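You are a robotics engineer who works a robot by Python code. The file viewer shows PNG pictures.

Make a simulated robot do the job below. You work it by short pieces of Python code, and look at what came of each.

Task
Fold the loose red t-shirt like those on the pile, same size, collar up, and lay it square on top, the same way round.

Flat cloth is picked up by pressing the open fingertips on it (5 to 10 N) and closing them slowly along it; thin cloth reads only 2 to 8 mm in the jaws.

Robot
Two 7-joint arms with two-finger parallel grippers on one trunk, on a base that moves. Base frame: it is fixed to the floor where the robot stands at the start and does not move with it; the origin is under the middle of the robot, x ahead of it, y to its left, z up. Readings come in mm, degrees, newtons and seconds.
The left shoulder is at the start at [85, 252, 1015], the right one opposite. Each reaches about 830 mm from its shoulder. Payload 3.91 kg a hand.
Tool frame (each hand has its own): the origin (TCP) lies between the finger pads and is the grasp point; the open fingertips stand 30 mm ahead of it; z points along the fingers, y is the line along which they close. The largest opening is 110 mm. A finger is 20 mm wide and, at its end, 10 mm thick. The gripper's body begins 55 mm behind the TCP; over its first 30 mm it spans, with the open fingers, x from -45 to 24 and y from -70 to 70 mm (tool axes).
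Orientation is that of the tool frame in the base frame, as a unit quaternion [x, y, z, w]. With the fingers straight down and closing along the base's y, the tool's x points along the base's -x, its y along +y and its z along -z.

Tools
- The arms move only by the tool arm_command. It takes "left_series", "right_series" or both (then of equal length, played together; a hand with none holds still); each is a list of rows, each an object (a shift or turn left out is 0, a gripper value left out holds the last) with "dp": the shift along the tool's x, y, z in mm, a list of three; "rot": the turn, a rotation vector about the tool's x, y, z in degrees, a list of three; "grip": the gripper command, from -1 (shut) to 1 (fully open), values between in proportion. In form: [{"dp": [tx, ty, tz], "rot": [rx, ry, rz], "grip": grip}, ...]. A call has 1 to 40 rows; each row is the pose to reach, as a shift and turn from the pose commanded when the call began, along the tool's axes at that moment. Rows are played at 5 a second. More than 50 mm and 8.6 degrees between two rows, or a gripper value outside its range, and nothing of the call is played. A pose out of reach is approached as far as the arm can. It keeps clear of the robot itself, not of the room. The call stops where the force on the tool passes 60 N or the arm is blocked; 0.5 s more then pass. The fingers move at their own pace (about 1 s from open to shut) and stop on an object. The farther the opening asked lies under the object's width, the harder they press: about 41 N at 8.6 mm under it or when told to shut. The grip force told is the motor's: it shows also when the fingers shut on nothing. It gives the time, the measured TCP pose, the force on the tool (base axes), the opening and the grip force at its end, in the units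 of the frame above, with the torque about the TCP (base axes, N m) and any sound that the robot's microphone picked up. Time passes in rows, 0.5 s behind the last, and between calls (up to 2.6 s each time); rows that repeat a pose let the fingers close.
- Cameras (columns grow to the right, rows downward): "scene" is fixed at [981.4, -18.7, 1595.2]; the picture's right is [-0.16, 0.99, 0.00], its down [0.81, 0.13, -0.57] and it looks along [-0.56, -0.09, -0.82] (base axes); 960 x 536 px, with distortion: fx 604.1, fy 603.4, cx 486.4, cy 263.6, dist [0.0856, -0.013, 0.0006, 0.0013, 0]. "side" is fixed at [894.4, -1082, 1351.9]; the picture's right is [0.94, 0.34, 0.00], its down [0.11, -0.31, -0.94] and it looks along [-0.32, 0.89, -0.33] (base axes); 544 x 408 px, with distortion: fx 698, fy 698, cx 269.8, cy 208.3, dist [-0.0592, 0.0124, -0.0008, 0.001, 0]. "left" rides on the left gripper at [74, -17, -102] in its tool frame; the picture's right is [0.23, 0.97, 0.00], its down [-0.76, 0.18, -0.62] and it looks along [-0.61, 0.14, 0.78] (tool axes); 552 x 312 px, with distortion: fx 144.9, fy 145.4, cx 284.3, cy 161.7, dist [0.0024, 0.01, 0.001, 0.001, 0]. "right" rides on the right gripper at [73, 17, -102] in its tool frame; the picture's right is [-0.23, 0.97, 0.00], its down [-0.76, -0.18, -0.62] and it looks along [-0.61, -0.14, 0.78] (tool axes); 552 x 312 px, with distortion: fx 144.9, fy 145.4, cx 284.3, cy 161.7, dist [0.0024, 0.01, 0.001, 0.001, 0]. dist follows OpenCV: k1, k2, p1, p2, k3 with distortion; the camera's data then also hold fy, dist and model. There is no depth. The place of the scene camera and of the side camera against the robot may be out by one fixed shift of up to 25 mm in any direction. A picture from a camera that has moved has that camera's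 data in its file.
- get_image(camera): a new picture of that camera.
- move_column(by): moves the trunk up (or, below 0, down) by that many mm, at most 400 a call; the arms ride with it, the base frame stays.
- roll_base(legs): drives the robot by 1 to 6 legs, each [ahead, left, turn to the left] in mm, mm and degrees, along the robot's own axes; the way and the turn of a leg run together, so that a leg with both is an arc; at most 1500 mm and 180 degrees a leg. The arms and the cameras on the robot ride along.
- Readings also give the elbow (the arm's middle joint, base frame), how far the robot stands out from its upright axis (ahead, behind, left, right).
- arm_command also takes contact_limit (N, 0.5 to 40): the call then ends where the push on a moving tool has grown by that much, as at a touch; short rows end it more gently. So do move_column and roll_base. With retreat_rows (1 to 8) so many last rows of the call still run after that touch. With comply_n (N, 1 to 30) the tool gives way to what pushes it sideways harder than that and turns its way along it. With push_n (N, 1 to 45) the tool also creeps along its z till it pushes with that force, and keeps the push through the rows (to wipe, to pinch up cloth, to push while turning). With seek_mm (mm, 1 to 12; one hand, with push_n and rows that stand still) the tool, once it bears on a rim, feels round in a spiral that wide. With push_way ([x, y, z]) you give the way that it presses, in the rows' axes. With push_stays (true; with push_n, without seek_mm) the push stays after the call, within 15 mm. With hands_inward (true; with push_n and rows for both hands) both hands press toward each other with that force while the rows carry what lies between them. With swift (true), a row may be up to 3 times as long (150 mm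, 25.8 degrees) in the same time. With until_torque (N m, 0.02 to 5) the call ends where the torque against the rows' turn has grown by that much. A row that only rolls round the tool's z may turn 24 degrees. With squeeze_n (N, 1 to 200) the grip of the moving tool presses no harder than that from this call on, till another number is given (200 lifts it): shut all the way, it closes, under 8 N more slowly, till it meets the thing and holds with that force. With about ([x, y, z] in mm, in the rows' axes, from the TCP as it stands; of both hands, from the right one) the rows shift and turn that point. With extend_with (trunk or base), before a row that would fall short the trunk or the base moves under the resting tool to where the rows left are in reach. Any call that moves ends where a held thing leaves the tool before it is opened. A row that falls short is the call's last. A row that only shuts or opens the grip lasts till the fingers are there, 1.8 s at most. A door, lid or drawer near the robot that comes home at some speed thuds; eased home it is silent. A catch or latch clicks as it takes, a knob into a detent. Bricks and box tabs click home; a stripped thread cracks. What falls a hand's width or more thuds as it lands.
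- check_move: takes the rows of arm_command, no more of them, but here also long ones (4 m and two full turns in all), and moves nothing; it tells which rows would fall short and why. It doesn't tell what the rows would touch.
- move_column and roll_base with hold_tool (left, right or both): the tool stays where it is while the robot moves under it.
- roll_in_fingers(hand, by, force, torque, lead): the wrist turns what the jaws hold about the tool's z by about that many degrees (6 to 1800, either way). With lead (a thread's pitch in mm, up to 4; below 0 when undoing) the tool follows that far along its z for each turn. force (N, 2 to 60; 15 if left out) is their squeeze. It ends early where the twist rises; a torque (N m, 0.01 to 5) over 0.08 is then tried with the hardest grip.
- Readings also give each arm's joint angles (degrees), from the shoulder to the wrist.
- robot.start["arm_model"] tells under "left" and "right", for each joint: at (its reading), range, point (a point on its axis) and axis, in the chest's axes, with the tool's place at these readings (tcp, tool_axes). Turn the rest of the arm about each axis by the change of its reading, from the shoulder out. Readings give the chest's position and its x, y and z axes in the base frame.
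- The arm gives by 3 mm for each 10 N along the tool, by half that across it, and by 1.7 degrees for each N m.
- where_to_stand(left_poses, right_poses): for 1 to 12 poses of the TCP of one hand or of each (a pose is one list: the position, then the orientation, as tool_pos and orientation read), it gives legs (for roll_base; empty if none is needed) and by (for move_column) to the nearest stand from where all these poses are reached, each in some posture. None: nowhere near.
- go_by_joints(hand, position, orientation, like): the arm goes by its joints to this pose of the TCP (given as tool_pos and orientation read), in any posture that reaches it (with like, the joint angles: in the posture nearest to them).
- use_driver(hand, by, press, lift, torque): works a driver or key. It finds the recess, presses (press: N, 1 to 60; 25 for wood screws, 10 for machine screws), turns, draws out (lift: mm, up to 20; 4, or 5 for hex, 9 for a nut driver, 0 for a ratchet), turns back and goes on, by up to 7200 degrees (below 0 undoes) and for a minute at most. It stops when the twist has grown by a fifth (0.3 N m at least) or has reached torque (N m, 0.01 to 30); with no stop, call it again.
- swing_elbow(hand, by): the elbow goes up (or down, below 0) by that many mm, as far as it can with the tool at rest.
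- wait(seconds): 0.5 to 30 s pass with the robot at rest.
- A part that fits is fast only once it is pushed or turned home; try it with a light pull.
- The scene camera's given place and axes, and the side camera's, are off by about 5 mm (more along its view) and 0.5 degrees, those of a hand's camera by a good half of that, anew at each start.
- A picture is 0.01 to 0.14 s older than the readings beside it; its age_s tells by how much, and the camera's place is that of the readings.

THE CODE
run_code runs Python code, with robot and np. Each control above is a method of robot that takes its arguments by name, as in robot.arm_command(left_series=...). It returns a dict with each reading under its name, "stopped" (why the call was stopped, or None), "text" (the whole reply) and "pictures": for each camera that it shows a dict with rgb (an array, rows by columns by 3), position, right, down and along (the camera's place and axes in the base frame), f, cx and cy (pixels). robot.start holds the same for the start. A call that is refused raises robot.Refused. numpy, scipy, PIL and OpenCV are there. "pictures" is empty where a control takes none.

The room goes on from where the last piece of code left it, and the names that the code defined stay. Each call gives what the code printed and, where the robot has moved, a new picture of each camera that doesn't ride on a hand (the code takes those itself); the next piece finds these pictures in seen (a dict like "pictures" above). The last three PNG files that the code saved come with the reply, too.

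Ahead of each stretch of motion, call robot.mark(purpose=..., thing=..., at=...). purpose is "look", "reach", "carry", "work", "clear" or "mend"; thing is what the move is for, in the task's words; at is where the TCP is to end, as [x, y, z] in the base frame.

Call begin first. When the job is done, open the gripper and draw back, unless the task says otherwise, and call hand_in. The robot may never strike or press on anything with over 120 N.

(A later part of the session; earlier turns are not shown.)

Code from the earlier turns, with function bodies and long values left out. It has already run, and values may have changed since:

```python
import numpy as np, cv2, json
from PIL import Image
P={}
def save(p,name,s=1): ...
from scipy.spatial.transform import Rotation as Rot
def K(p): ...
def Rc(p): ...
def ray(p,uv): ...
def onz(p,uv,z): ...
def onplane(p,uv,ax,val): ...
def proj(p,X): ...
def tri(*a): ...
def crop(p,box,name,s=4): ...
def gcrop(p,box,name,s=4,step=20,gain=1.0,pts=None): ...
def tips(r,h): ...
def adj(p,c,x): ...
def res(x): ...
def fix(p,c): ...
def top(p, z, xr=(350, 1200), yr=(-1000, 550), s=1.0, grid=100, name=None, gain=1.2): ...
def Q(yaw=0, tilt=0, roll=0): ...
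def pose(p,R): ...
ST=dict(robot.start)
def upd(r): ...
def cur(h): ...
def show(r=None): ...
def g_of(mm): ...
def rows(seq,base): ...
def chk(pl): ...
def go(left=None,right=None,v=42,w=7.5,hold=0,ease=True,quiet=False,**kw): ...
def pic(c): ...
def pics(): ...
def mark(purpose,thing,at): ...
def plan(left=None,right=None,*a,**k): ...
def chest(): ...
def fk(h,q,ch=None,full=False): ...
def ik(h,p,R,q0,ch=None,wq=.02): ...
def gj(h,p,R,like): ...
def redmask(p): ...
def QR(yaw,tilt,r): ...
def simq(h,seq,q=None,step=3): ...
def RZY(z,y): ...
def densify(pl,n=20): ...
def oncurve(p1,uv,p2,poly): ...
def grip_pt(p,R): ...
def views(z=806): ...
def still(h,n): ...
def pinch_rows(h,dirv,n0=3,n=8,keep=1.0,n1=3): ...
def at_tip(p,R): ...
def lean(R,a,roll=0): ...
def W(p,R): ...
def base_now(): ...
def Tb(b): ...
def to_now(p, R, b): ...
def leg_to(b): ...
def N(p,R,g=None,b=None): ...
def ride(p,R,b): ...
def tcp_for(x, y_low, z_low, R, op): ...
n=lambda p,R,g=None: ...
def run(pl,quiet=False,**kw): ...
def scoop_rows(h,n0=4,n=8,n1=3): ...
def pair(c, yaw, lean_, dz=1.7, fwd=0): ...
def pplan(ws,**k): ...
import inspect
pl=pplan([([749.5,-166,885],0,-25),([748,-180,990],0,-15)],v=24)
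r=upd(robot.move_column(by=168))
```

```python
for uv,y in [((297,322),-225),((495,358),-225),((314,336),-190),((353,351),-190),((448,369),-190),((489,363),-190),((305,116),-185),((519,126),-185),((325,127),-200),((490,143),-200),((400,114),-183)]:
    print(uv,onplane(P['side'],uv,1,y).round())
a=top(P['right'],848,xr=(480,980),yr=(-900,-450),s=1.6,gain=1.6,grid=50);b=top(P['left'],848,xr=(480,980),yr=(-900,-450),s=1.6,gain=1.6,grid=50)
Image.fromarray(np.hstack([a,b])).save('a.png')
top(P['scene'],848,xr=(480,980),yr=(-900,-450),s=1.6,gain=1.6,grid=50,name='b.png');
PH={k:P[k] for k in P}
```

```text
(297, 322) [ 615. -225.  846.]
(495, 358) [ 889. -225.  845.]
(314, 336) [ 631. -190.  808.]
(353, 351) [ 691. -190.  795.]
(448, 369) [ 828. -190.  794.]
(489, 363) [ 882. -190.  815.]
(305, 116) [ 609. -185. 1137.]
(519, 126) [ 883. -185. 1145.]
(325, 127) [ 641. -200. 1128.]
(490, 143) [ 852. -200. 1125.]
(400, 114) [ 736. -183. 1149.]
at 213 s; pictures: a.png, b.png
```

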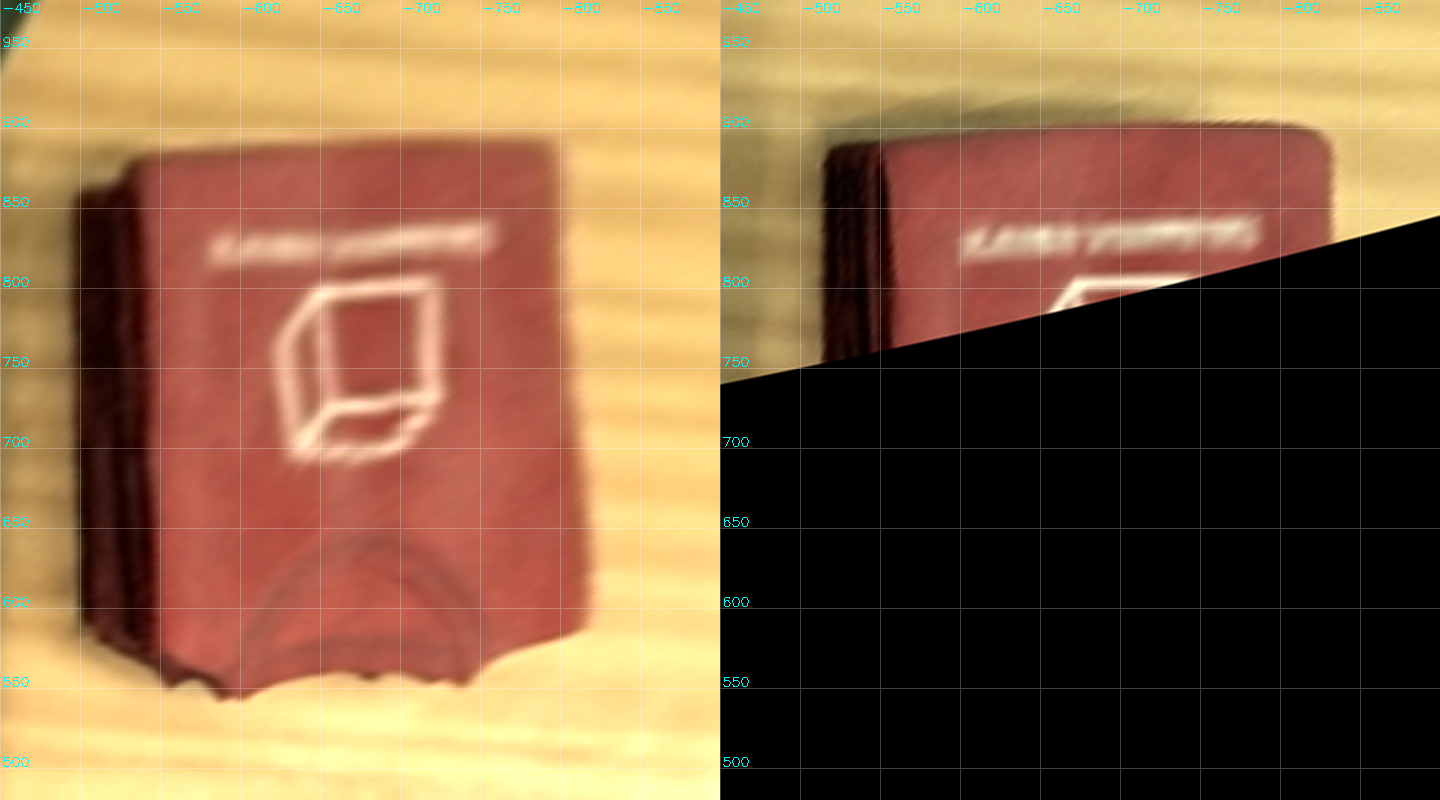

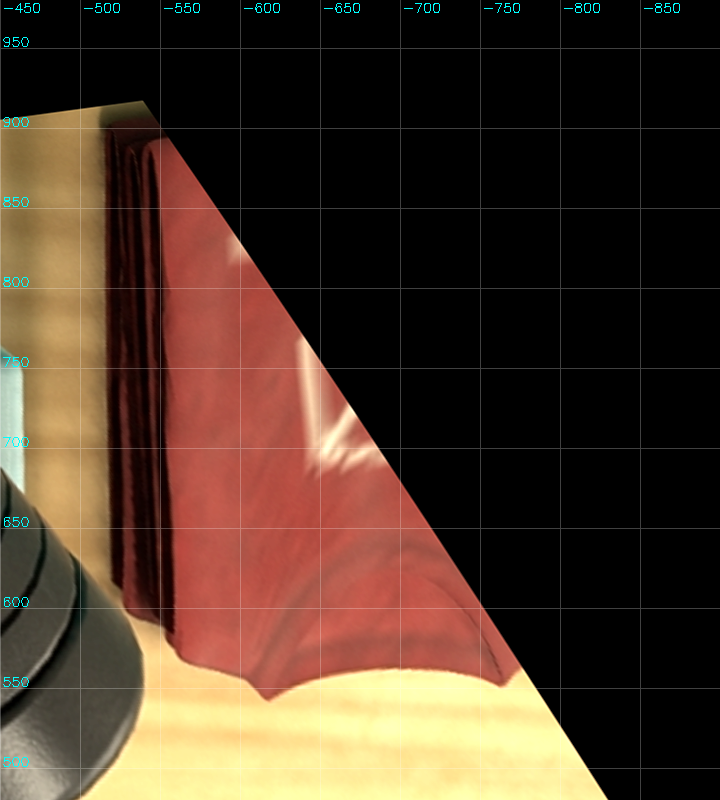

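```python
def poses(ws):
    pr=[pair(*w) for w in ws]
    return dict(left_poses=[list(map(float,a[0]))+list(map(float,a[1].as_quat())) for a,b in pr],right_poses=[list(map(float,b[0]))+list(map(float,b[1].as_quat())) for a,b in pr])
YC=-680
for name,ws in dict(start=[([520,YC,1178],92,0)],start10=[([530,YC,1178],92,15)],
    all20=[([525,YC,1178],92,5),([670,YC,1060],92,15),([875,YC,892],92,20)],
    all0=[([525,YC,1178],92,5),([670,YC,1060],92,5),([865,YC,892],92,0)],
    midend=[([670,YC,1060],92,15),([882,YC,890],92,35)],
    midend2=[([700,YC,1030],92,20),([882,YC,890],92,40)],
    startmid=[([520,YC,1178],92,0),([700,YC,1030],92,20)],
    ).items():
    r=robot.where_to_stand(**poses(ws));print(name,r['text'][:400])
for uv,y in [((107,262),-320),((197,195),-40),((100,80),-330)]: print(onplane(P['side'],uv,1,y).round())
```

```text
start legs: [[-75.0, -300.0, 0.0]]
by: -100.0
start10 legs: [[75.0, -225.0, 0.0], [0.0, 0.0, -15.0]]
by: 0.0
all20 legs: None
by: None
all0 legs: [[0.0, -525.0, 0.0]]
by: 0.0
midend legs: [[75.0, -525.0, 0.0]]
by: -100.0
midend2 legs: None
by: None
startmid legs: [[0.0, -450.0, 0.0]]
by: 0.0
[ 368. -320.  940.]
[370. -40. 953.]
[ 386. -330. 1194.]
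at 213 s; pictures: scene, side
```

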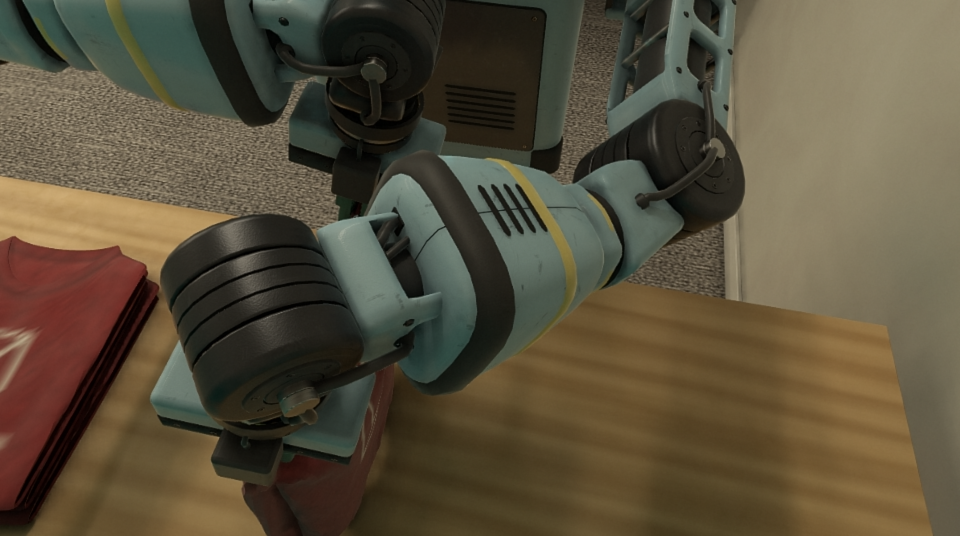

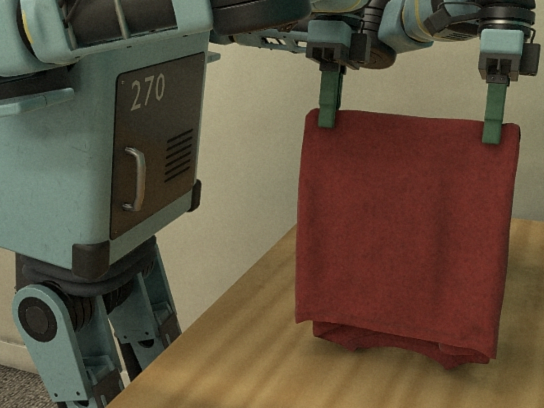

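```python
for ws in ([([725,-180,1190],15,-12),([640,-178,1215],55,-5),([545,-177,1215],92,0)],
           [([725,-180,1185],15,-12),([640,-178,1205],55,-5),([525,-177,1205],92,0)],
           [([725,-180,1175],15,-12),([630,-178,1182],55,-5),([505,-177,1182],92,0)]):
    pl=pplan(ws,v=30,w=5.5);r=chk(pl)
    simq('left',pl['left'],step=4);simq('right',pl['right'],step=4)
```

```text
19 rows: every row is in reach
[ 824. -150. 1193.] [  91.    8.  -55.   73.   75. -109.   76.] 0.0 elb [ 645.  101. 1234.]
[ 761. -113. 1211.] [  91.   17.  -56.   92.   82. -114.  109.] 0.0 elb [ 638.  148. 1238.]
[ 685.  -88. 1217.] [  96.   24.  -61.  109.   94. -114.  144.] 0.0 elb [ 627.  189. 1262.]
[ 595.  -74. 1217.] [127.  34. -91. 125. 117. -88. 171.] 0.2 elb [ 568.  236. 1402.]
[ 541.  -71. 1217.] [ 160.   27. -119.  133.  137.  -64.  171.] 0.1 elb [ 470.  206. 1523.]
[ 621. -210. 1190.] [ 110.   14.  -81.  112.  104. -108.   83.] 0.0 elb [ 635. -477. 1333.]
[ 597. -245. 1208.] [ 109.   21.  -74.  121.  107. -109.   65.] 0.0 elb [ 626. -520. 1327.]
[ 575. -268. 1213.] [ 105.   26.  -68.  128.  109. -109.   46.] 0.0 elb [ 619. -549. 1311.]
[ 557. -280. 1213.] [ 102.   28.  -63.  132.  112. -110.   27.] 0.0 elb [ 618. -559. 1294.]
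[ 549. -283. 1213.] [ 100.   28.  -61.  133.  113. -110.   18.] 0.0 elb [ 619. -559. 1285.]
19 rows: every row is in reach
[ 824. -150. 1188.] [  90.    9.  -55.   74.   75. -108.   76.] 0.0 elb [ 644.  102. 1230.]
[ 763. -113. 1203.] [  90.   17.  -56.   93.   81. -114.  108.] 0.0 elb [ 637.  148. 1230.]
[ 684.  -88. 1207.] [  94.   24.  -61.  110.   93. -114.  144.] 0.0 elb [ 627.  189. 1253.]
[ 583.  -74. 1207.] [132.  33. -97. 128. 119. -82. 171.] 0.3 elb [ 556.  234. 1422.]
[ 521.  -71. 1207.] [ 164.   25. -121.  137.  140.  -59.  171.] 0.1 elb [ 453.  195. 1537.]
[ 621. -210. 1185.] [ 110.   14.  -81.  112.  104. -108.   83.] 0.0 elb [ 635. -477. 1330.]
[ 598. -245. 1199.] [ 108.   21.  -75.  122.  105. -108.   65.] 0.0 elb [ 627. -521. 1323.]
[ 574. -268. 1203.] [ 105.   26.  -69.  129.  108. -108.   47.] 0.0 elb [ 619. -551. 1307.]
[ 545. -280. 1203.] [ 102.   28.  -64.  134.  112. -108.   30.] 0.0 elb [ 618. -560. 1293.]
[ 529. -283. 1203.] [ 100.   27.  -62.  137.  114. -108.   22.] 0.0 elb [ 619. -558. 1286.]
19 rows: every row is in reach
[ 824. -150. 1177.] [  89.    9.  -55.   75.   74. -108.   76.] 0.0 elb [ 644.  104. 1224.]
[ 758. -113. 1182.] [  86.   17.  -55.   95.   78. -114.  109.] 0.0 elb [ 635.  150. 1211.]
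[ 673.  -88. 1184.] [  90.   25.  -60.  114.   91. -114.  146.] 0.0 elb [ 625.  192. 1231.]
[ 566.  -74. 1184.] [ 140.   31. -108.  133.  120.  -71.  171.] 0.3 elb [ 538.  225. 1454.]
[ 501.  -71. 1184.] [ 168.   21. -125.  142.  142.  -50.  171.] 0.1 elb [ 438.  172. 1552.]
[ 621. -210. 1174.] [ 109.   14.  -82.  113.  103. -107.   84.] 0.0 elb [ 636. -478. 1325.]
[ 593. -245. 1179.] [ 107.   21.  -77.  124.  103. -106.   66.] 0.0 elb [ 628. -522. 1314.]
[ 563. -268. 1180.] [ 104.   27.  -72.  133.  106. -105.   49.] 0.0 elb [ 620. -552. 1299.]
[ 528. -280. 1180.] [ 101.   28.  -67.  139.  110. -105.   33.] 0.0 elb [ 618. -560. 1287.]
[ 509. -283. 1180.] [ 100.   27.  -64.  142.  112. -105.   26.] 0.0 elb [ 620. -557. 1282.]
at 213 s; pictures: scene, side
```

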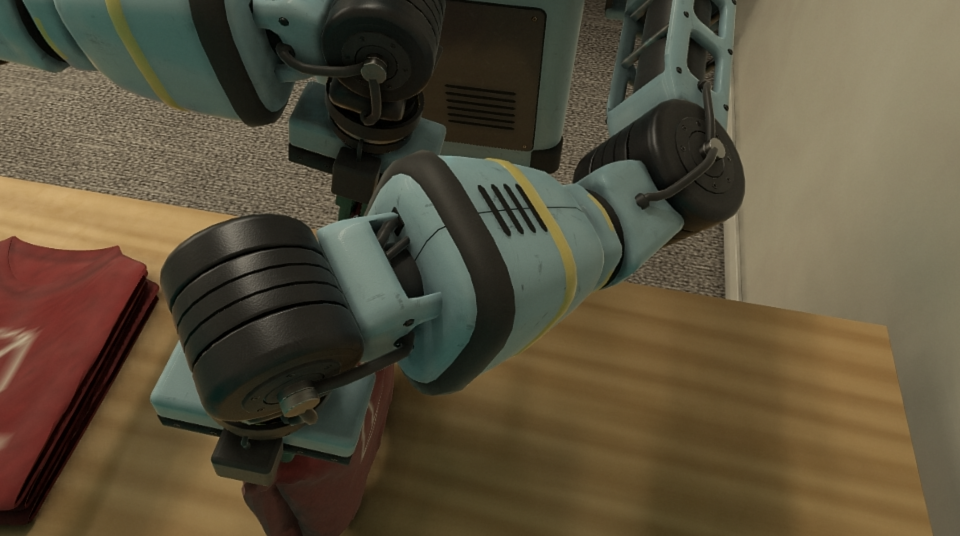

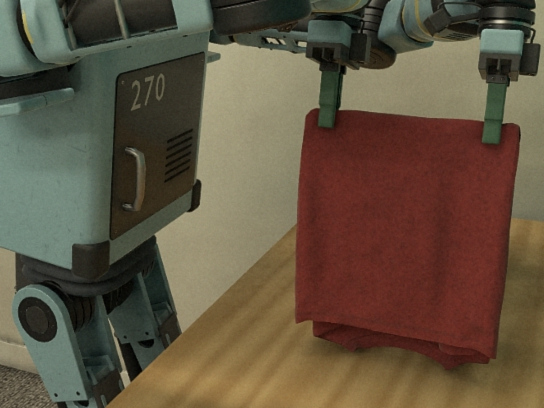

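```python
def chest_at(bx,by,drop,hd=0):
    t=drop/168.;pitch=np.radians(7.7+t*23.4);R=Rot.from_euler('z',hd,degrees=True)
    return np.array([bx,by,0])+R.apply([-11.4+70.2*t,0,1260.4-169.7*t]),(R*Rot.from_euler('y',pitch)).as_matrix()
def simpath(steps,q=None,pr=True):
    q=q or {h:np.array(ST[h+'_joint angles']) for h in('left','right')};q=dict(q)
    for a,b in zip(steps[:-1],steps[1:]):
        a=np.array(a,float);b=np.array(b,float)
        for t in np.linspace(0,1,5)[1:]:
            s=a+(b-a)*t;ps=pair(s[:3],s[3],s[4]);ch=chest_at(*s[5:]);e={}
            for h,(p,R) in zip(('left','right'),ps): q[h],e[h]=ik(h,p,R,q[h],ch,wq=.05)
        if pr: print(s.round().astype(int).tolist(),*[(q[h].round().astype(int).tolist(),round(e[h],1),fk(h,q[h],ch,True)[2][3].round().astype(int).tolist()) for h in q])
    return q
s0=[750,-180,1153,0,-15,304,-177,0]
for b0,b1,dr,le in ((304,304,168,25),(230,360,150,35),(200,380,150,40)):
    print(b0,b1)
    xs=520+304-b0
    simpath([s0,[725,-180,1185,15,-12,304,-177,0],[(725+xs)/2,-178,1205,55,-5,304,-177,0],[xs,-177,1210,92,0,304,-177,0],[520,YC,1210,92,0,b0,YC,0],[535,YC,1172,92,0,b0,YC,0],[670,YC,1058,92,8,b0,YC,0],[750,YC,985,92,12,b0,YC,0],[750,YC,985,92,12,b1,YC,0],[750,YC,985,92,12,b1,YC,dr],[835,YC,918,92,le-8,b1,YC,dr],[862+30*np.sin(np.radians(le)),YC,865+30*np.cos(np.radians(le)),92,le,b1,YC,dr],[900,YC,930,92,le-5,b1,YC,dr]])
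```

```text
304 304
[725, -180, 1185, 15, -12, 304, -177, 0] ([90, 8, -55, 73, 75, -108, 74], np.float64(0.0), [645, 99, 1231]) ([110, 13, -82, 111, 104, -108, 84], np.float64(0.0), [635, -475, 1331])
[622, -178, 1205, 55, -5, 304, -177, 0] ([94, 24, -60, 111, 93, -114, 140], np.float64(0.0), [627, 187, 1250]) ([106, 25, -70, 131, 109, -107, 54], np.float64(0.0), [621, -545, 1314])
[520, -177, 1210, 92, 0, 304, -177, 0] ([165, 26, -120, 137, 141, -59, 171], np.float64(0.1), [448, 197, 1538]) ([101, 27, -61, 137, 115, -108, 23], np.float64(0.0), [620, -555, 1290])
[520, -680, 1210, 92, 0, 304, -680, 0] ([165, 26, -121, 137, 141, -59, 171], np.float64(0.0), [446, -307, 1539]) ([101, 27, -61, 137, 115, -108, 23], np.float64(0.0), [620, -1058, 1289])
[535, -680, 1172, 92, 0, 304, -680, 0] ([162, 21, -127, 139, 136, -51, 171], np.float64(0.0), [465, -329, 1538]) ([96, 28, -65, 138, 107, -107, 19], np.float64(0.0), [618, -1066, 1260])
[670, -680, 1058, 92, 8, 304, -680, 0] ([136, 16, -138, 112, 129, -52, 155], np.float64(0.0), [584, -358, 1440]) ([84, 30, -76, 110, 89, -103, -13], np.float64(0.0), [607, -1074, 1191])
[750, -680, 985, 92, 12, 304, -680, 0] ([119, 12, -138, 88, 131, -58, 142], np.float64(0.0), [628, -380, 1355]) ([80, 23, -80, 86, 84, -98, -31], np.float64(0.0), [616, -1037, 1167])
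[750, -680, 985, 92, 12, 304, -680, 0] ([119, 12, -138, 88, 131, -58, 142], np.float64(0.0), [628, -380, 1355]) ([80, 23, -80, 86, 84, -98, -31], np.float64(0.0), [616, -1037, 1167])
[750, -680, 985, 92, 12, 304, -680, 168] ([162, 22, -126, 104, 136, -73, 151], np.float64(0.0), [632, -326, 1275]) ([115, 26, -66, 103, 101, -114, -12], np.float64(0.0), [691, -1053, 1057])
[835, -680, 918, 92, 17, 304, -680, 168] ([147, 15, -128, 81, 136, -78, 138], np.float64(0.0), [683, -365, 1206]) ([112, 20, -72, 78, 93, -112, -32], np.float64(0.0), [700, -1016, 1038])
[875, -680, 892, 92, 25, 304, -680, 168] ([137, 8, -127, 58, 139, -90, 128], np.float64(0.0), [706, -405, 1151]) ([113, 11, -75, 54, 93, -114, -46], np.float64(0.0), [710, -964, 1039])
[900, -680, 930, 92, 20, 304, -680, 168] ([139, 6, -127, 53, 138, -92, 127], np.float64(0.0), [702, -414, 1168]) ([118, 8, -75, 49, 91, -114, -49], np.float64(0.0), [713, -952, 1068])
230 360
[725, -180, 1185, 15, -12, 304, -177, 0] ([90, 8, -55, 73, 75, -108, 74], np.float64(0.0), [645, 99, 1231]) ([110, 13, -82, 111, 104, -108, 84], np.float64(0.0), [635, -475, 1331])
[660, -178, 1205, 55, -5, 304, -177, 0] ([94, 23, -60, 103, 89, -114, 133], np.float64(0.0), [630, 179, 1250]) ([106, 26, -71, 125, 105, -107, 46], np.float64(0.0), [619, -551, 1310])
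[594, -177, 1210, 92, 0, 304, -177, 0] ([148, 30, -115, 126, 129, -71, 171], np.float64(0.2), [514, 216, 1484]) ([101, 30, -65, 125, 108, -110, 7], np.float64(0.0), [614, -569, 1285])
[520, -680, 1210, 92, 0, 230, -680, 0] ([149, 30, -115, 126, 129, -71, 171], np.float64(0.0), [439, -288, 1486]) ([101, 30, -65, 125, 108, -110, 7], np.float64(0.0), [540, -1072, 1285])
[535, -680, 1172, 92, 0, 230, -680, 0] ([146, 27, -120, 126, 124, -65, 171], np.float64(0.0), [455, -297, 1476]) ([96, 31, -68, 125, 101, -108, 4], np.float64(0.0), [539, -1078, 1261])
[670, -680, 1058, 92, 8, 230, -680, 0] ([123, 20, -126, 95, 122, -67, 151], np.float64(0.0), [538, -340, 1377]) ([87, 26, -78, 93, 88, -102, -25], np.float64(0.0), [547, -1050, 1206])
[750, -680, 985, 92, 12, 230, -680, 0] ([107, 11, -126, 65, 124, -73, 134], np.float64(0.0), [569, -390, 1294]) ([84, 14, -81, 61, 84, -97, -45], np.float64(0.0), [560, -986, 1185])
[750, -680, 985, 92, 12, 360, -680, 0] ([117, 19, -130, 102, 117, -59, 156], np.float64(0.0), [679, -340, 1345]) ([79, 28, -81, 100, 85, -97, -21], np.float64(0.0), [661, -1063, 1164])
[750, -680, 985, 92, 12, 360, -680, 150] ([152, 29, -116, 116, 126, -74, 165], np.float64(0.0), [690, -293, 1259]) ([108, 28, -65, 114, 102, -113, -3], np.float64(0.0), [732, -1064, 1054])
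[835, -680, 918, 92, 27, 360, -680, 150] ([136, 20, -118, 86, 132, -85, 145], np.float64(0.0), [740, -337, 1181]) ([105, 21, -72, 83, 101, -114, -26], np.float64(0.0), [743, -1026, 1034])
[879, -680, 890, 92, 35, 360, -680, 150] ([127, 13, -118, 64, 135, -96, 135], np.float64(0.0), [758, -381, 1135]) ([109, 13, -82, 60, 105, -114, -41], np.float64(0.0), [756, -981, 1049])
[900, -680, 930, 92, 30, 360, -680, 150] ([132, 12, -117, 62, 134, -97, 134], np.float64(0.0), [754, -384, 1160]) ([115, 13, -83, 58, 105, -114, -42], np.float64(0.0), [759, -977, 1079])
200 380
[725, -180, 1185, 15, -12, 304, -177, 0] ([90, 8, -55, 73, 75, -108, 74], np.float64(0.0), [645, 99, 1231]) ([110, 13, -82, 111, 104, -108, 84], np.float64(0.0), [635, -475, 1331])
[674, -178, 1205, 55, -5, 304, -177, 0] ([94, 22, -60, 100, 87, -114, 130], np.float64(0.0), [631, 175, 1250]) ([106, 26, -72, 122, 104, -107, 43], np.float64(0.0), [619, -552, 1309])
[624, -177, 1210, 92, 0, 304, -177, 0] ([140, 31, -109, 121, 124, -78, 171], np.float64(0.2), [541, 223, 1452]) ([101, 30, -67, 119, 105, -110, 1], np.float64(0.0), [614, -570, 1286])
[520, -680, 1210, 92, 0, 200, -680, 0] ([140, 31, -109, 121, 124, -77, 171], np.float64(0.0), [436, -281, 1453]) ([101, 30, -67, 119, 105, -110, 1], np.float64(0.0), [510, -1073, 1286])
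[535, -680, 1172, 92, 0, 200, -680, 0] ([137, 30, -113, 121, 119, -73, 171], np.float64(0.0), [451, -286, 1438]) ([97, 31, -70, 119, 99, -107, -2], np.float64(0.0), [509, -1077, 1263])
[670, -680, 1058, 92, 8, 200, -680, 0] ([116, 20, -118, 87, 117, -74, 149], np.float64(0.0), [518, -338, 1344]) ([88, 23, -79, 85, 88, -101, -31], np.float64(0.0), [523, -1035, 1212])
[750, -680, 985, 92, 12, 200, -680, 0] ([101, 8, -118, 52, 119, -80, 130], np.float64(0.0), [542, -407, 1264]) ([86, 9, -82, 48, 84, -96, -53], np.float64(0.0), [536, -953, 1194])
[750, -680, 985, 92, 12, 380, -680, 0] ([112, 24, -123, 106, 110, -63, 163], np.float64(0.0), [697, -318, 1322]) ([79, 30, -82, 104, 85, -96, -18], np.float64(0.0), [678, -1071, 1164])
[750, -680, 985, 92, 12, 380, -680, 150] ([147, 32, -108, 120, 122, -78, 171], np.float64(0.0), [716, -278, 1232]) ([108, 29, -65, 118, 104, -112, 0], np.float64(0.0), [751, -1068, 1055])
[835, -680, 918, 92, 32, 380, -680, 150] ([130, 23, -110, 88, 130, -91, 149], np.float64(0.0), [762, -324, 1154]) ([105, 22, -74, 85, 106, -114, -23], np.float64(0.0), [761, -1031, 1035])
[881, -680, 888, 92, 40, 380, -680, 150] ([123, 15, -111, 65, 133, -101, 138], np.float64(0.0), [778, -370, 1114]) ([110, 14, -87, 61, 112, -114, -39], np.float64(0.0), [775, -984, 1052])
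[900, -680, 930, 92, 35, 380, -680, 150] ([128, 15, -110, 64, 132, -102, 138], np.float64(0.0), [776, -371, 1141]) ([116, 14, -87, 60, 113, -114, -40], np.float64(0.0), [779, -983, 1084])
at 213 s; pictures: none, as the robot has not moved
```

```python
top(P['right'],800,xr=(-100,1500),yr=(-2400,-400),s=.6,gain=1.4,grid=200,name='a.png');gcrop(P['right'],(0,0,276,230),'b.png',s=4,gain=1.4)
Image.fromarray(robot.start['pictures']['right']['rgb']).resize((1104,624)).save('c.png') if 'right' in robot.start['pictures'] else None
```

```text
at 213 s; pictures: a.png, b.png, c.png
```

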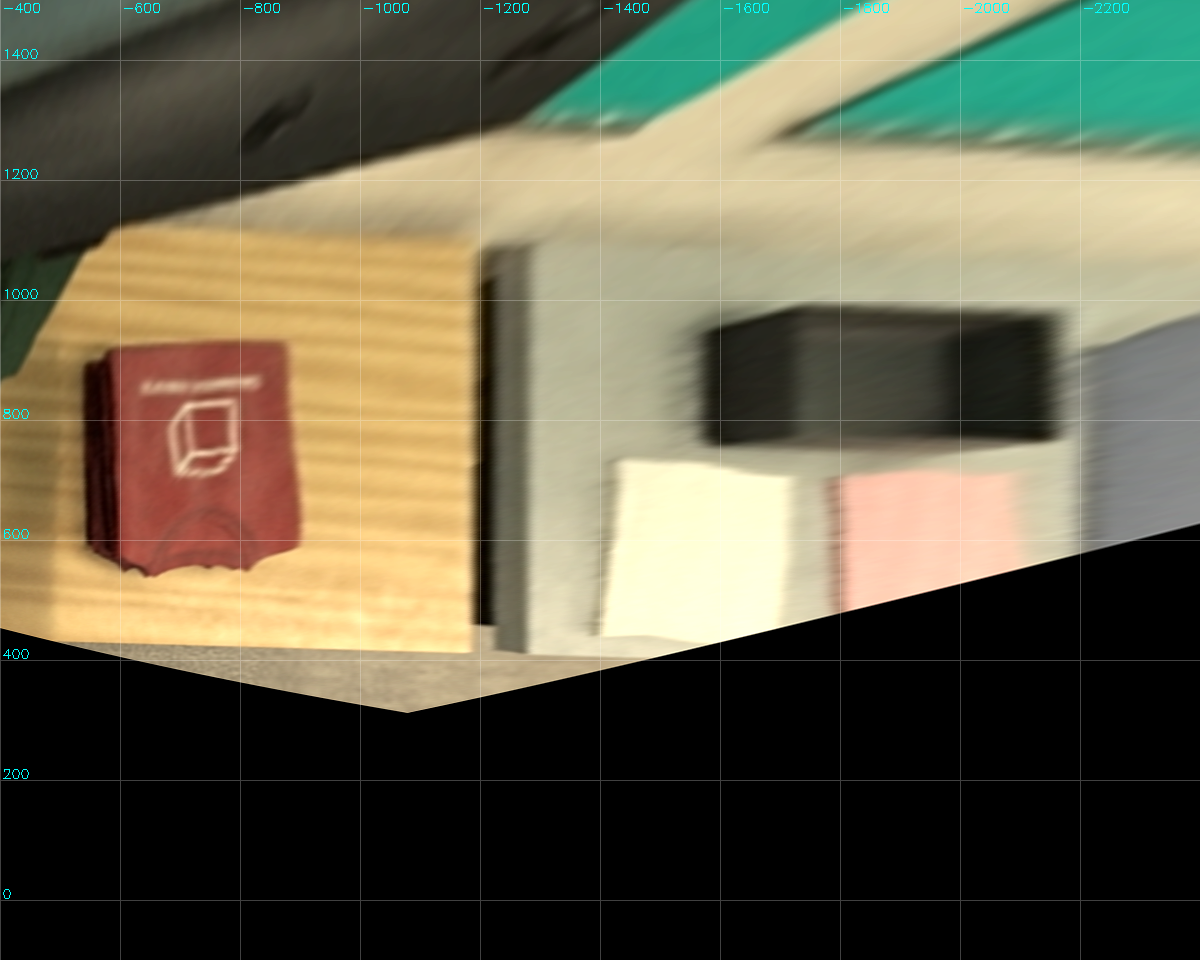

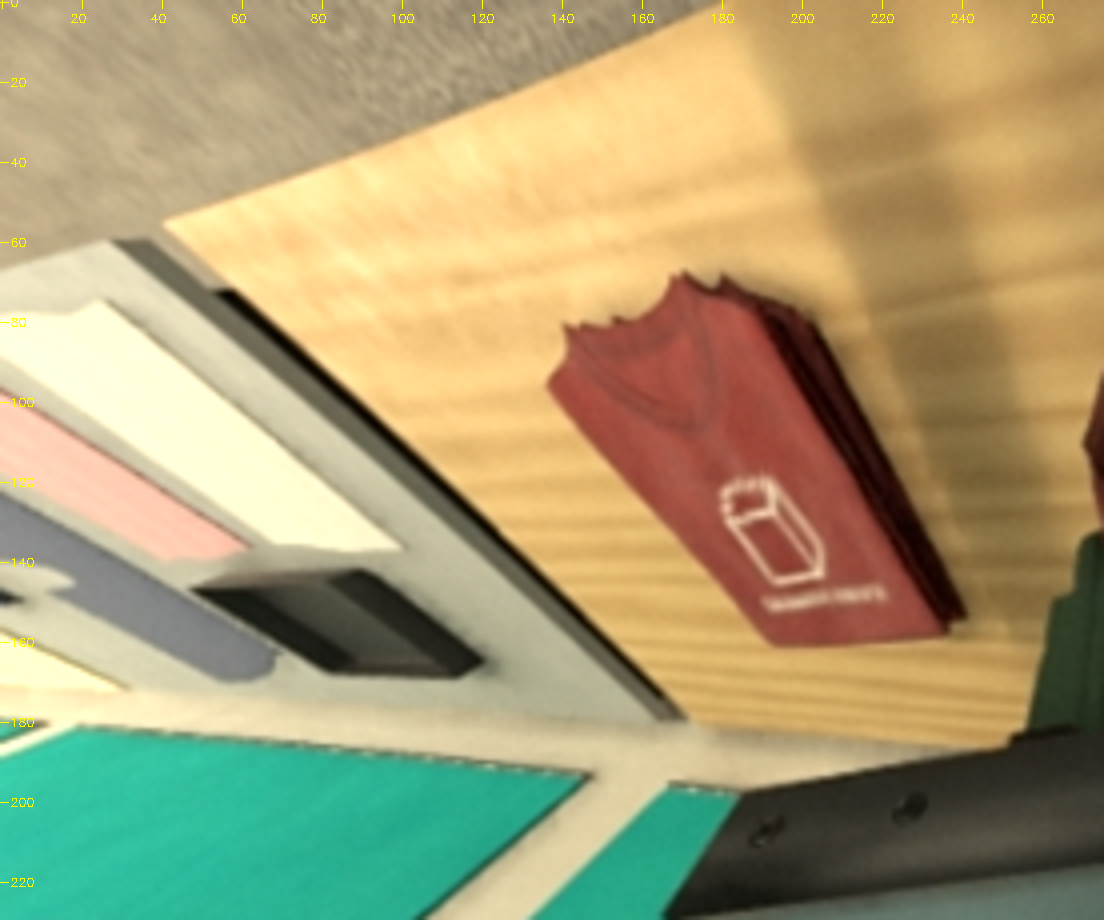

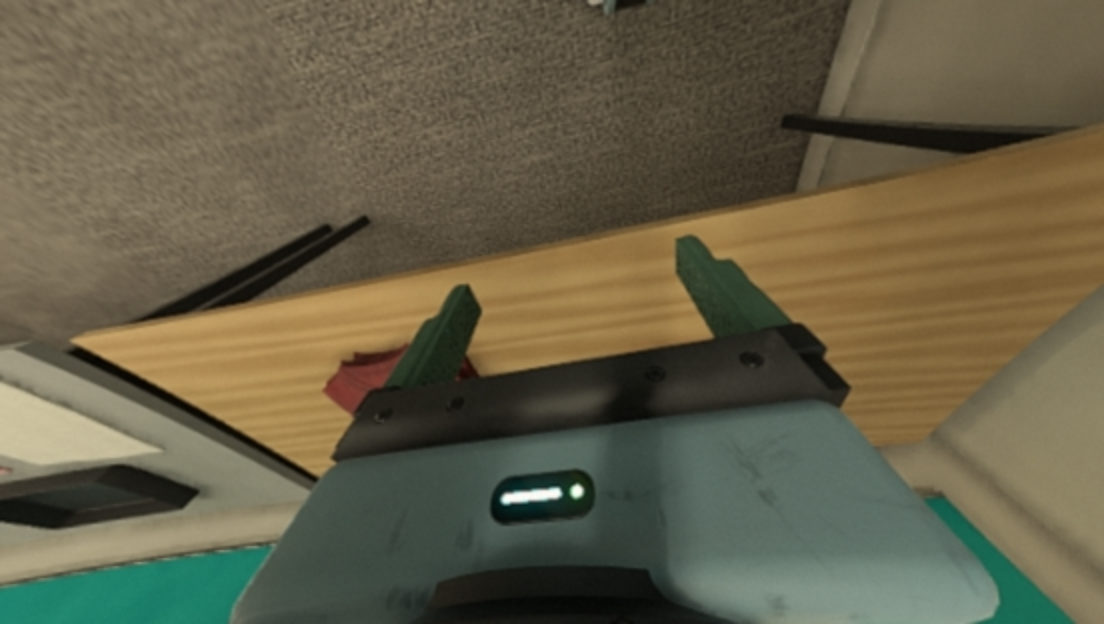

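```python
mark('carry','folded red t-shirt',[530,-680,1212])
pl=pplan([([725,-180,1188],15,-12),([635,-178,1210],55,-5),([530,-177,1212],92,0)],v=28,w=5.5)
r=run(pl)
pics();Image.fromarray(np.vstack([P['left']['rgb'],P['right']['rgb']])).resize((1104,1248)).save('c.png')
```

```text
left [ 525.   -70.6 1215.5] z [ 0. -0. -1.] y [-1.   -0.03 -0.  ] F [-0.1, -0.5, -0.9] gap 8.9 35.1 q [161.3, 27.1, -118.8, 135.6, 138.6, -61.9, 172.2] elb [458.0, 204.1, 1529.0]
right [ 532.  -281.9 1211.5] z [ 0.01 -0.01 -1.  ] y [-1.   -0.03 -0.01] F [0.1, 0.4, -0.5] gap 7.4 30.6 q [110.9, 31.1, -71.2, 135.0, 116.6, -99.7, 16.3] elb [599.9, -574.9, 1338.0]
base [304.0, -176.9, 0.1] chest [290.1, -175.6, 1261.3] [0.9918, 0.0006, -0.1278] trunk [-512.0, 2.0] t 217.2 stopped None
  > left joints allow a turn about the tool's z of: [360.0, 0.0]
  > right joints allow a turn about the tool's z of: [190.0, -190.0]
at 219 s; pictures: scene, side, c.png
```

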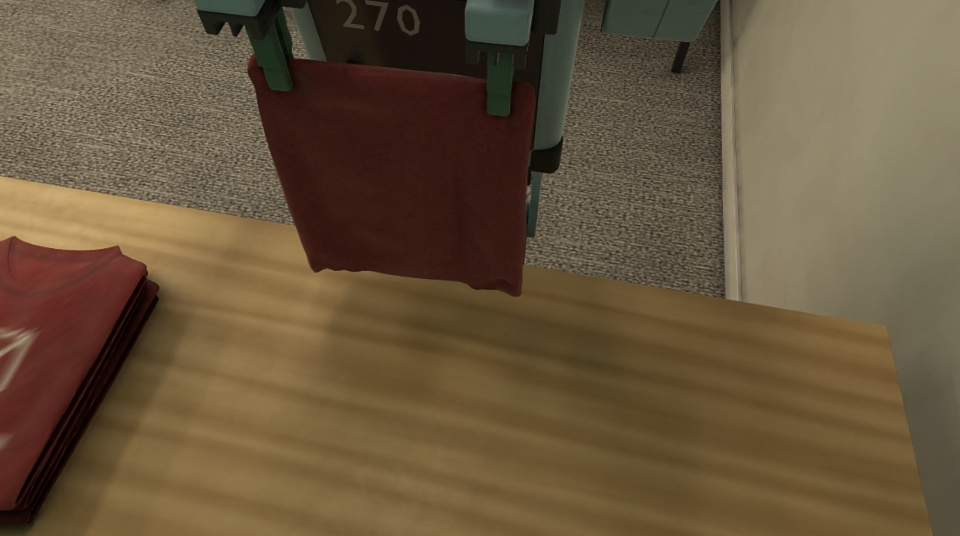

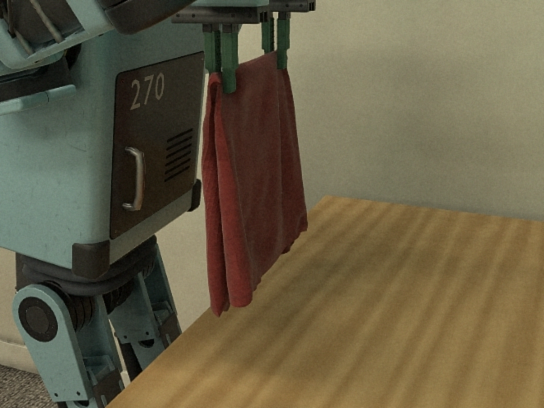

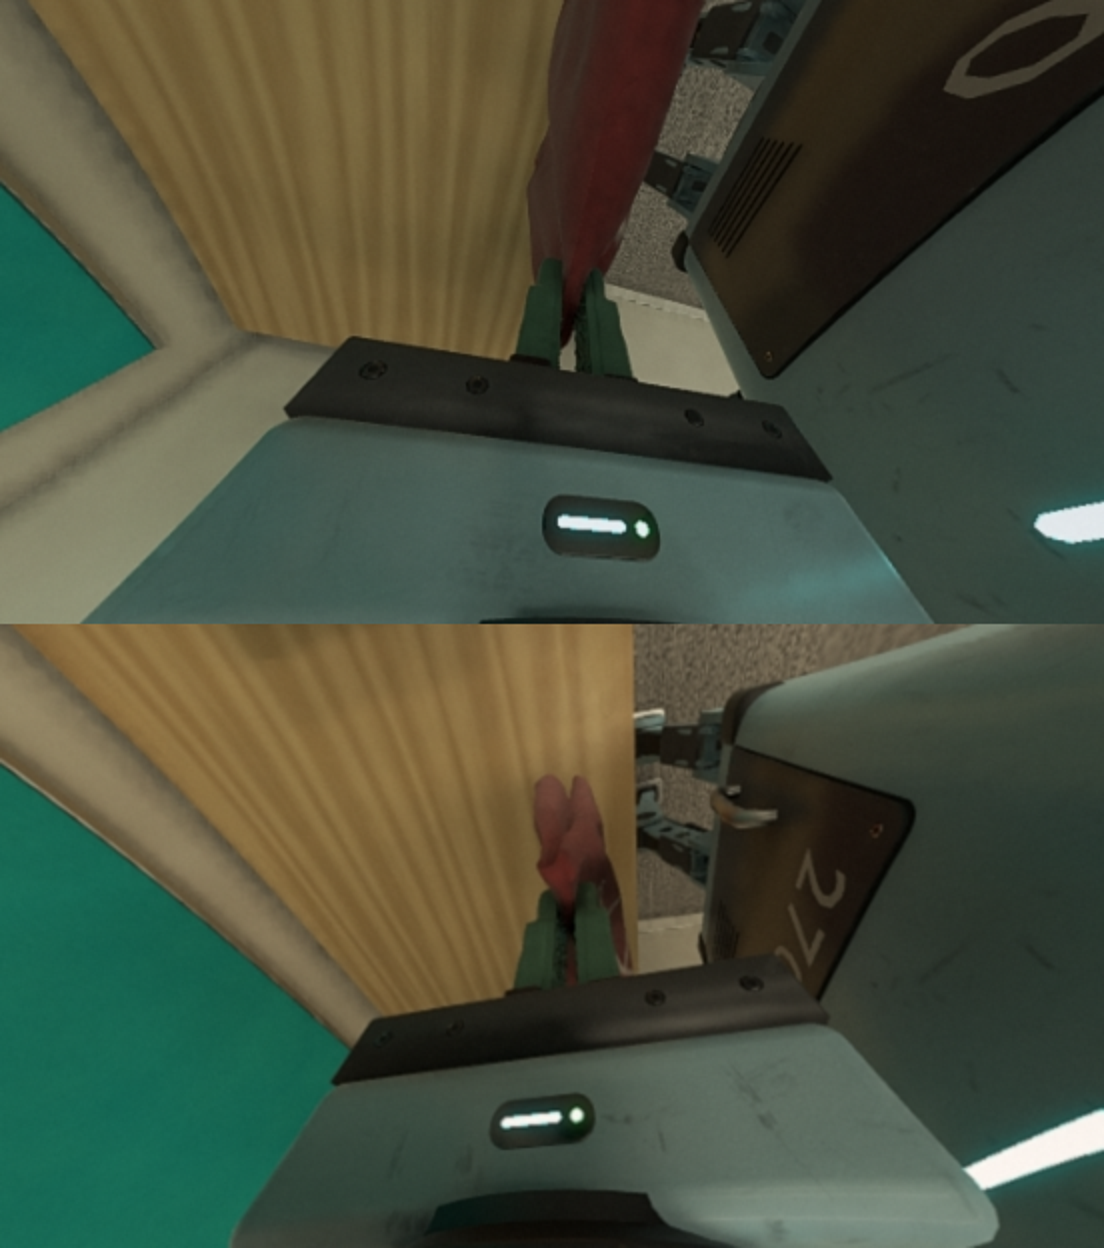

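```python
gcrop(P['scene'],(230,30,560,310),'a.png',s=3.5,gain=1.8);gcrop(P['side'],(180,20,330,330),'b.png',s=3.5,gain=1.8)
print(tri((P['scene'],(313,270)),(P['side'],(240,306))));print(tri((P['scene'],(519,295)),(P['side'],(306,230))))
for uv in [(249,66),(535,92),(282,90),(498,114),(400,68)]: print(uv,onplane(P['scene'],uv,0,537).round())
for h in('left','right'):
    p,R=cur(h);print(h,proj(P['scene'],(p+R.apply([0,-14,30]))[None]),proj(P['side'],(p+R.apply([0,-14,30]))[None]))
```

```text
(array([ 565. , -308.1,  900.9]), [3.0, 3.0])
(array([565.9, -30.8, 911. ]), [0.5, 0.5])
(249, 66) [ 537. -308. 1200.]
(535, 92) [ 537.  -37. 1212.]
(282, 90) [ 537. -283. 1177.]
(498, 114) [ 537.  -70. 1181.]
(400, 68) [ 537. -160. 1220.]
left [[497.02354785 111.89973364]] [[284.70900962  66.38000488]]
right [[278.5301908   92.16529644]] [[233.42964288  91.61029141]]
at 219 s; pictures: a.png, b.png
```

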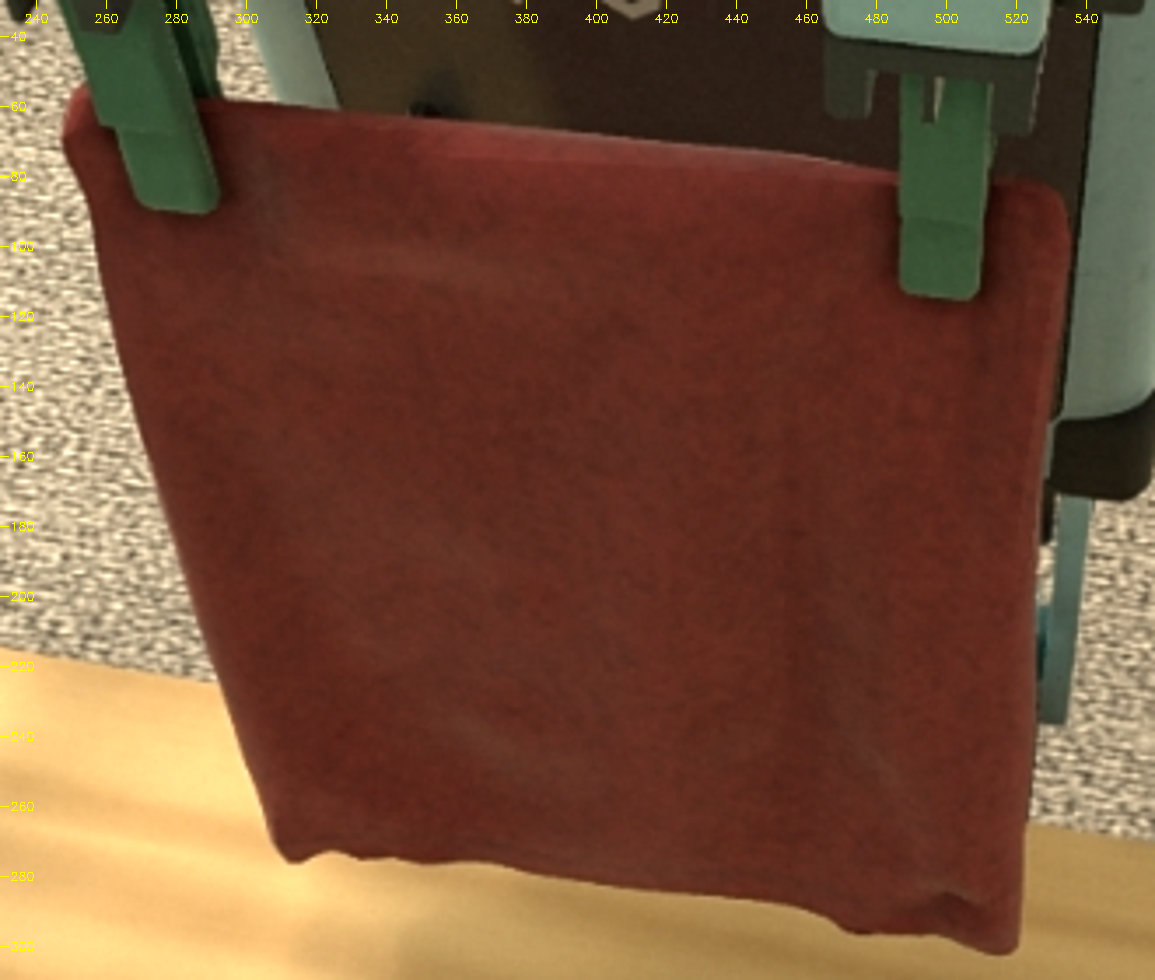

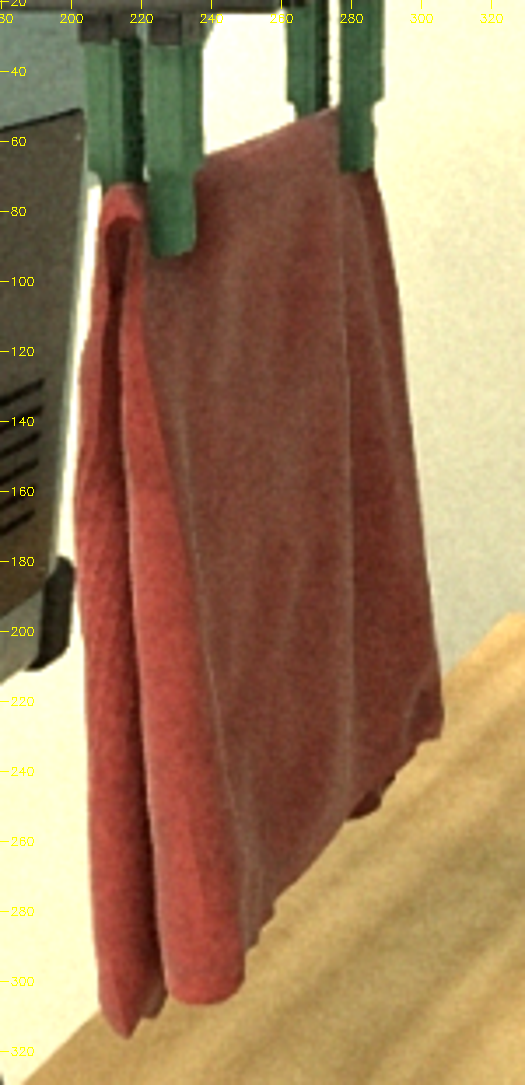

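```python
mark('carry','folded red t-shirt',[528,-688,1213])
r=upd(robot.roll_base(legs=[[0,-512,0]]));show(r)
pics();Image.fromarray(np.vstack([P['left']['rgb'],P['right']['rgb']])).resize((1104,1248)).save('c.png')
a=top(P['right'],848,xr=(480,980),yr=(-900,-450),s=1.6,gain=1.6,grid=50);b=top(P['left'],848,xr=(480,980),yr=(-900,-450),s=1.6,gain=1.6,grid=50)
Image.fromarray(np.hstack([b,a])).save('a.png')
```

```text
left [ 524.2 -583.8 1215.2] z [ 0. -0. -1.] y [-1.   -0.03 -0.  ] F [-0.1, -0.5, -0.5] gap 8.9 35.1 q [161.3, 27.1, -118.7, 135.7, 138.5, -61.8, 172.6] elb [459.0, -308.1, 1529.9]
right [ 529.9 -795.5 1211.8] z [ 0.01 -0.   -1.  ] y [-1.   -0.03 -0.01] F [0.0, 0.5, -0.6] gap 7.4 30.2 q [111.0, 31.1, -71.0, 135.1, 116.7, -99.7, 16.1] elb [596.0, -1088.0, 1339.0]
base [298.9, -689.0, -0.4] chest [289.1, -687.7, 1261.4] [0.9918, -0.0054, -0.1277] trunk [-513.0, 2.0] t 224.0 stopped None
at 224 s; pictures: scene, side, c.png, a.png
```

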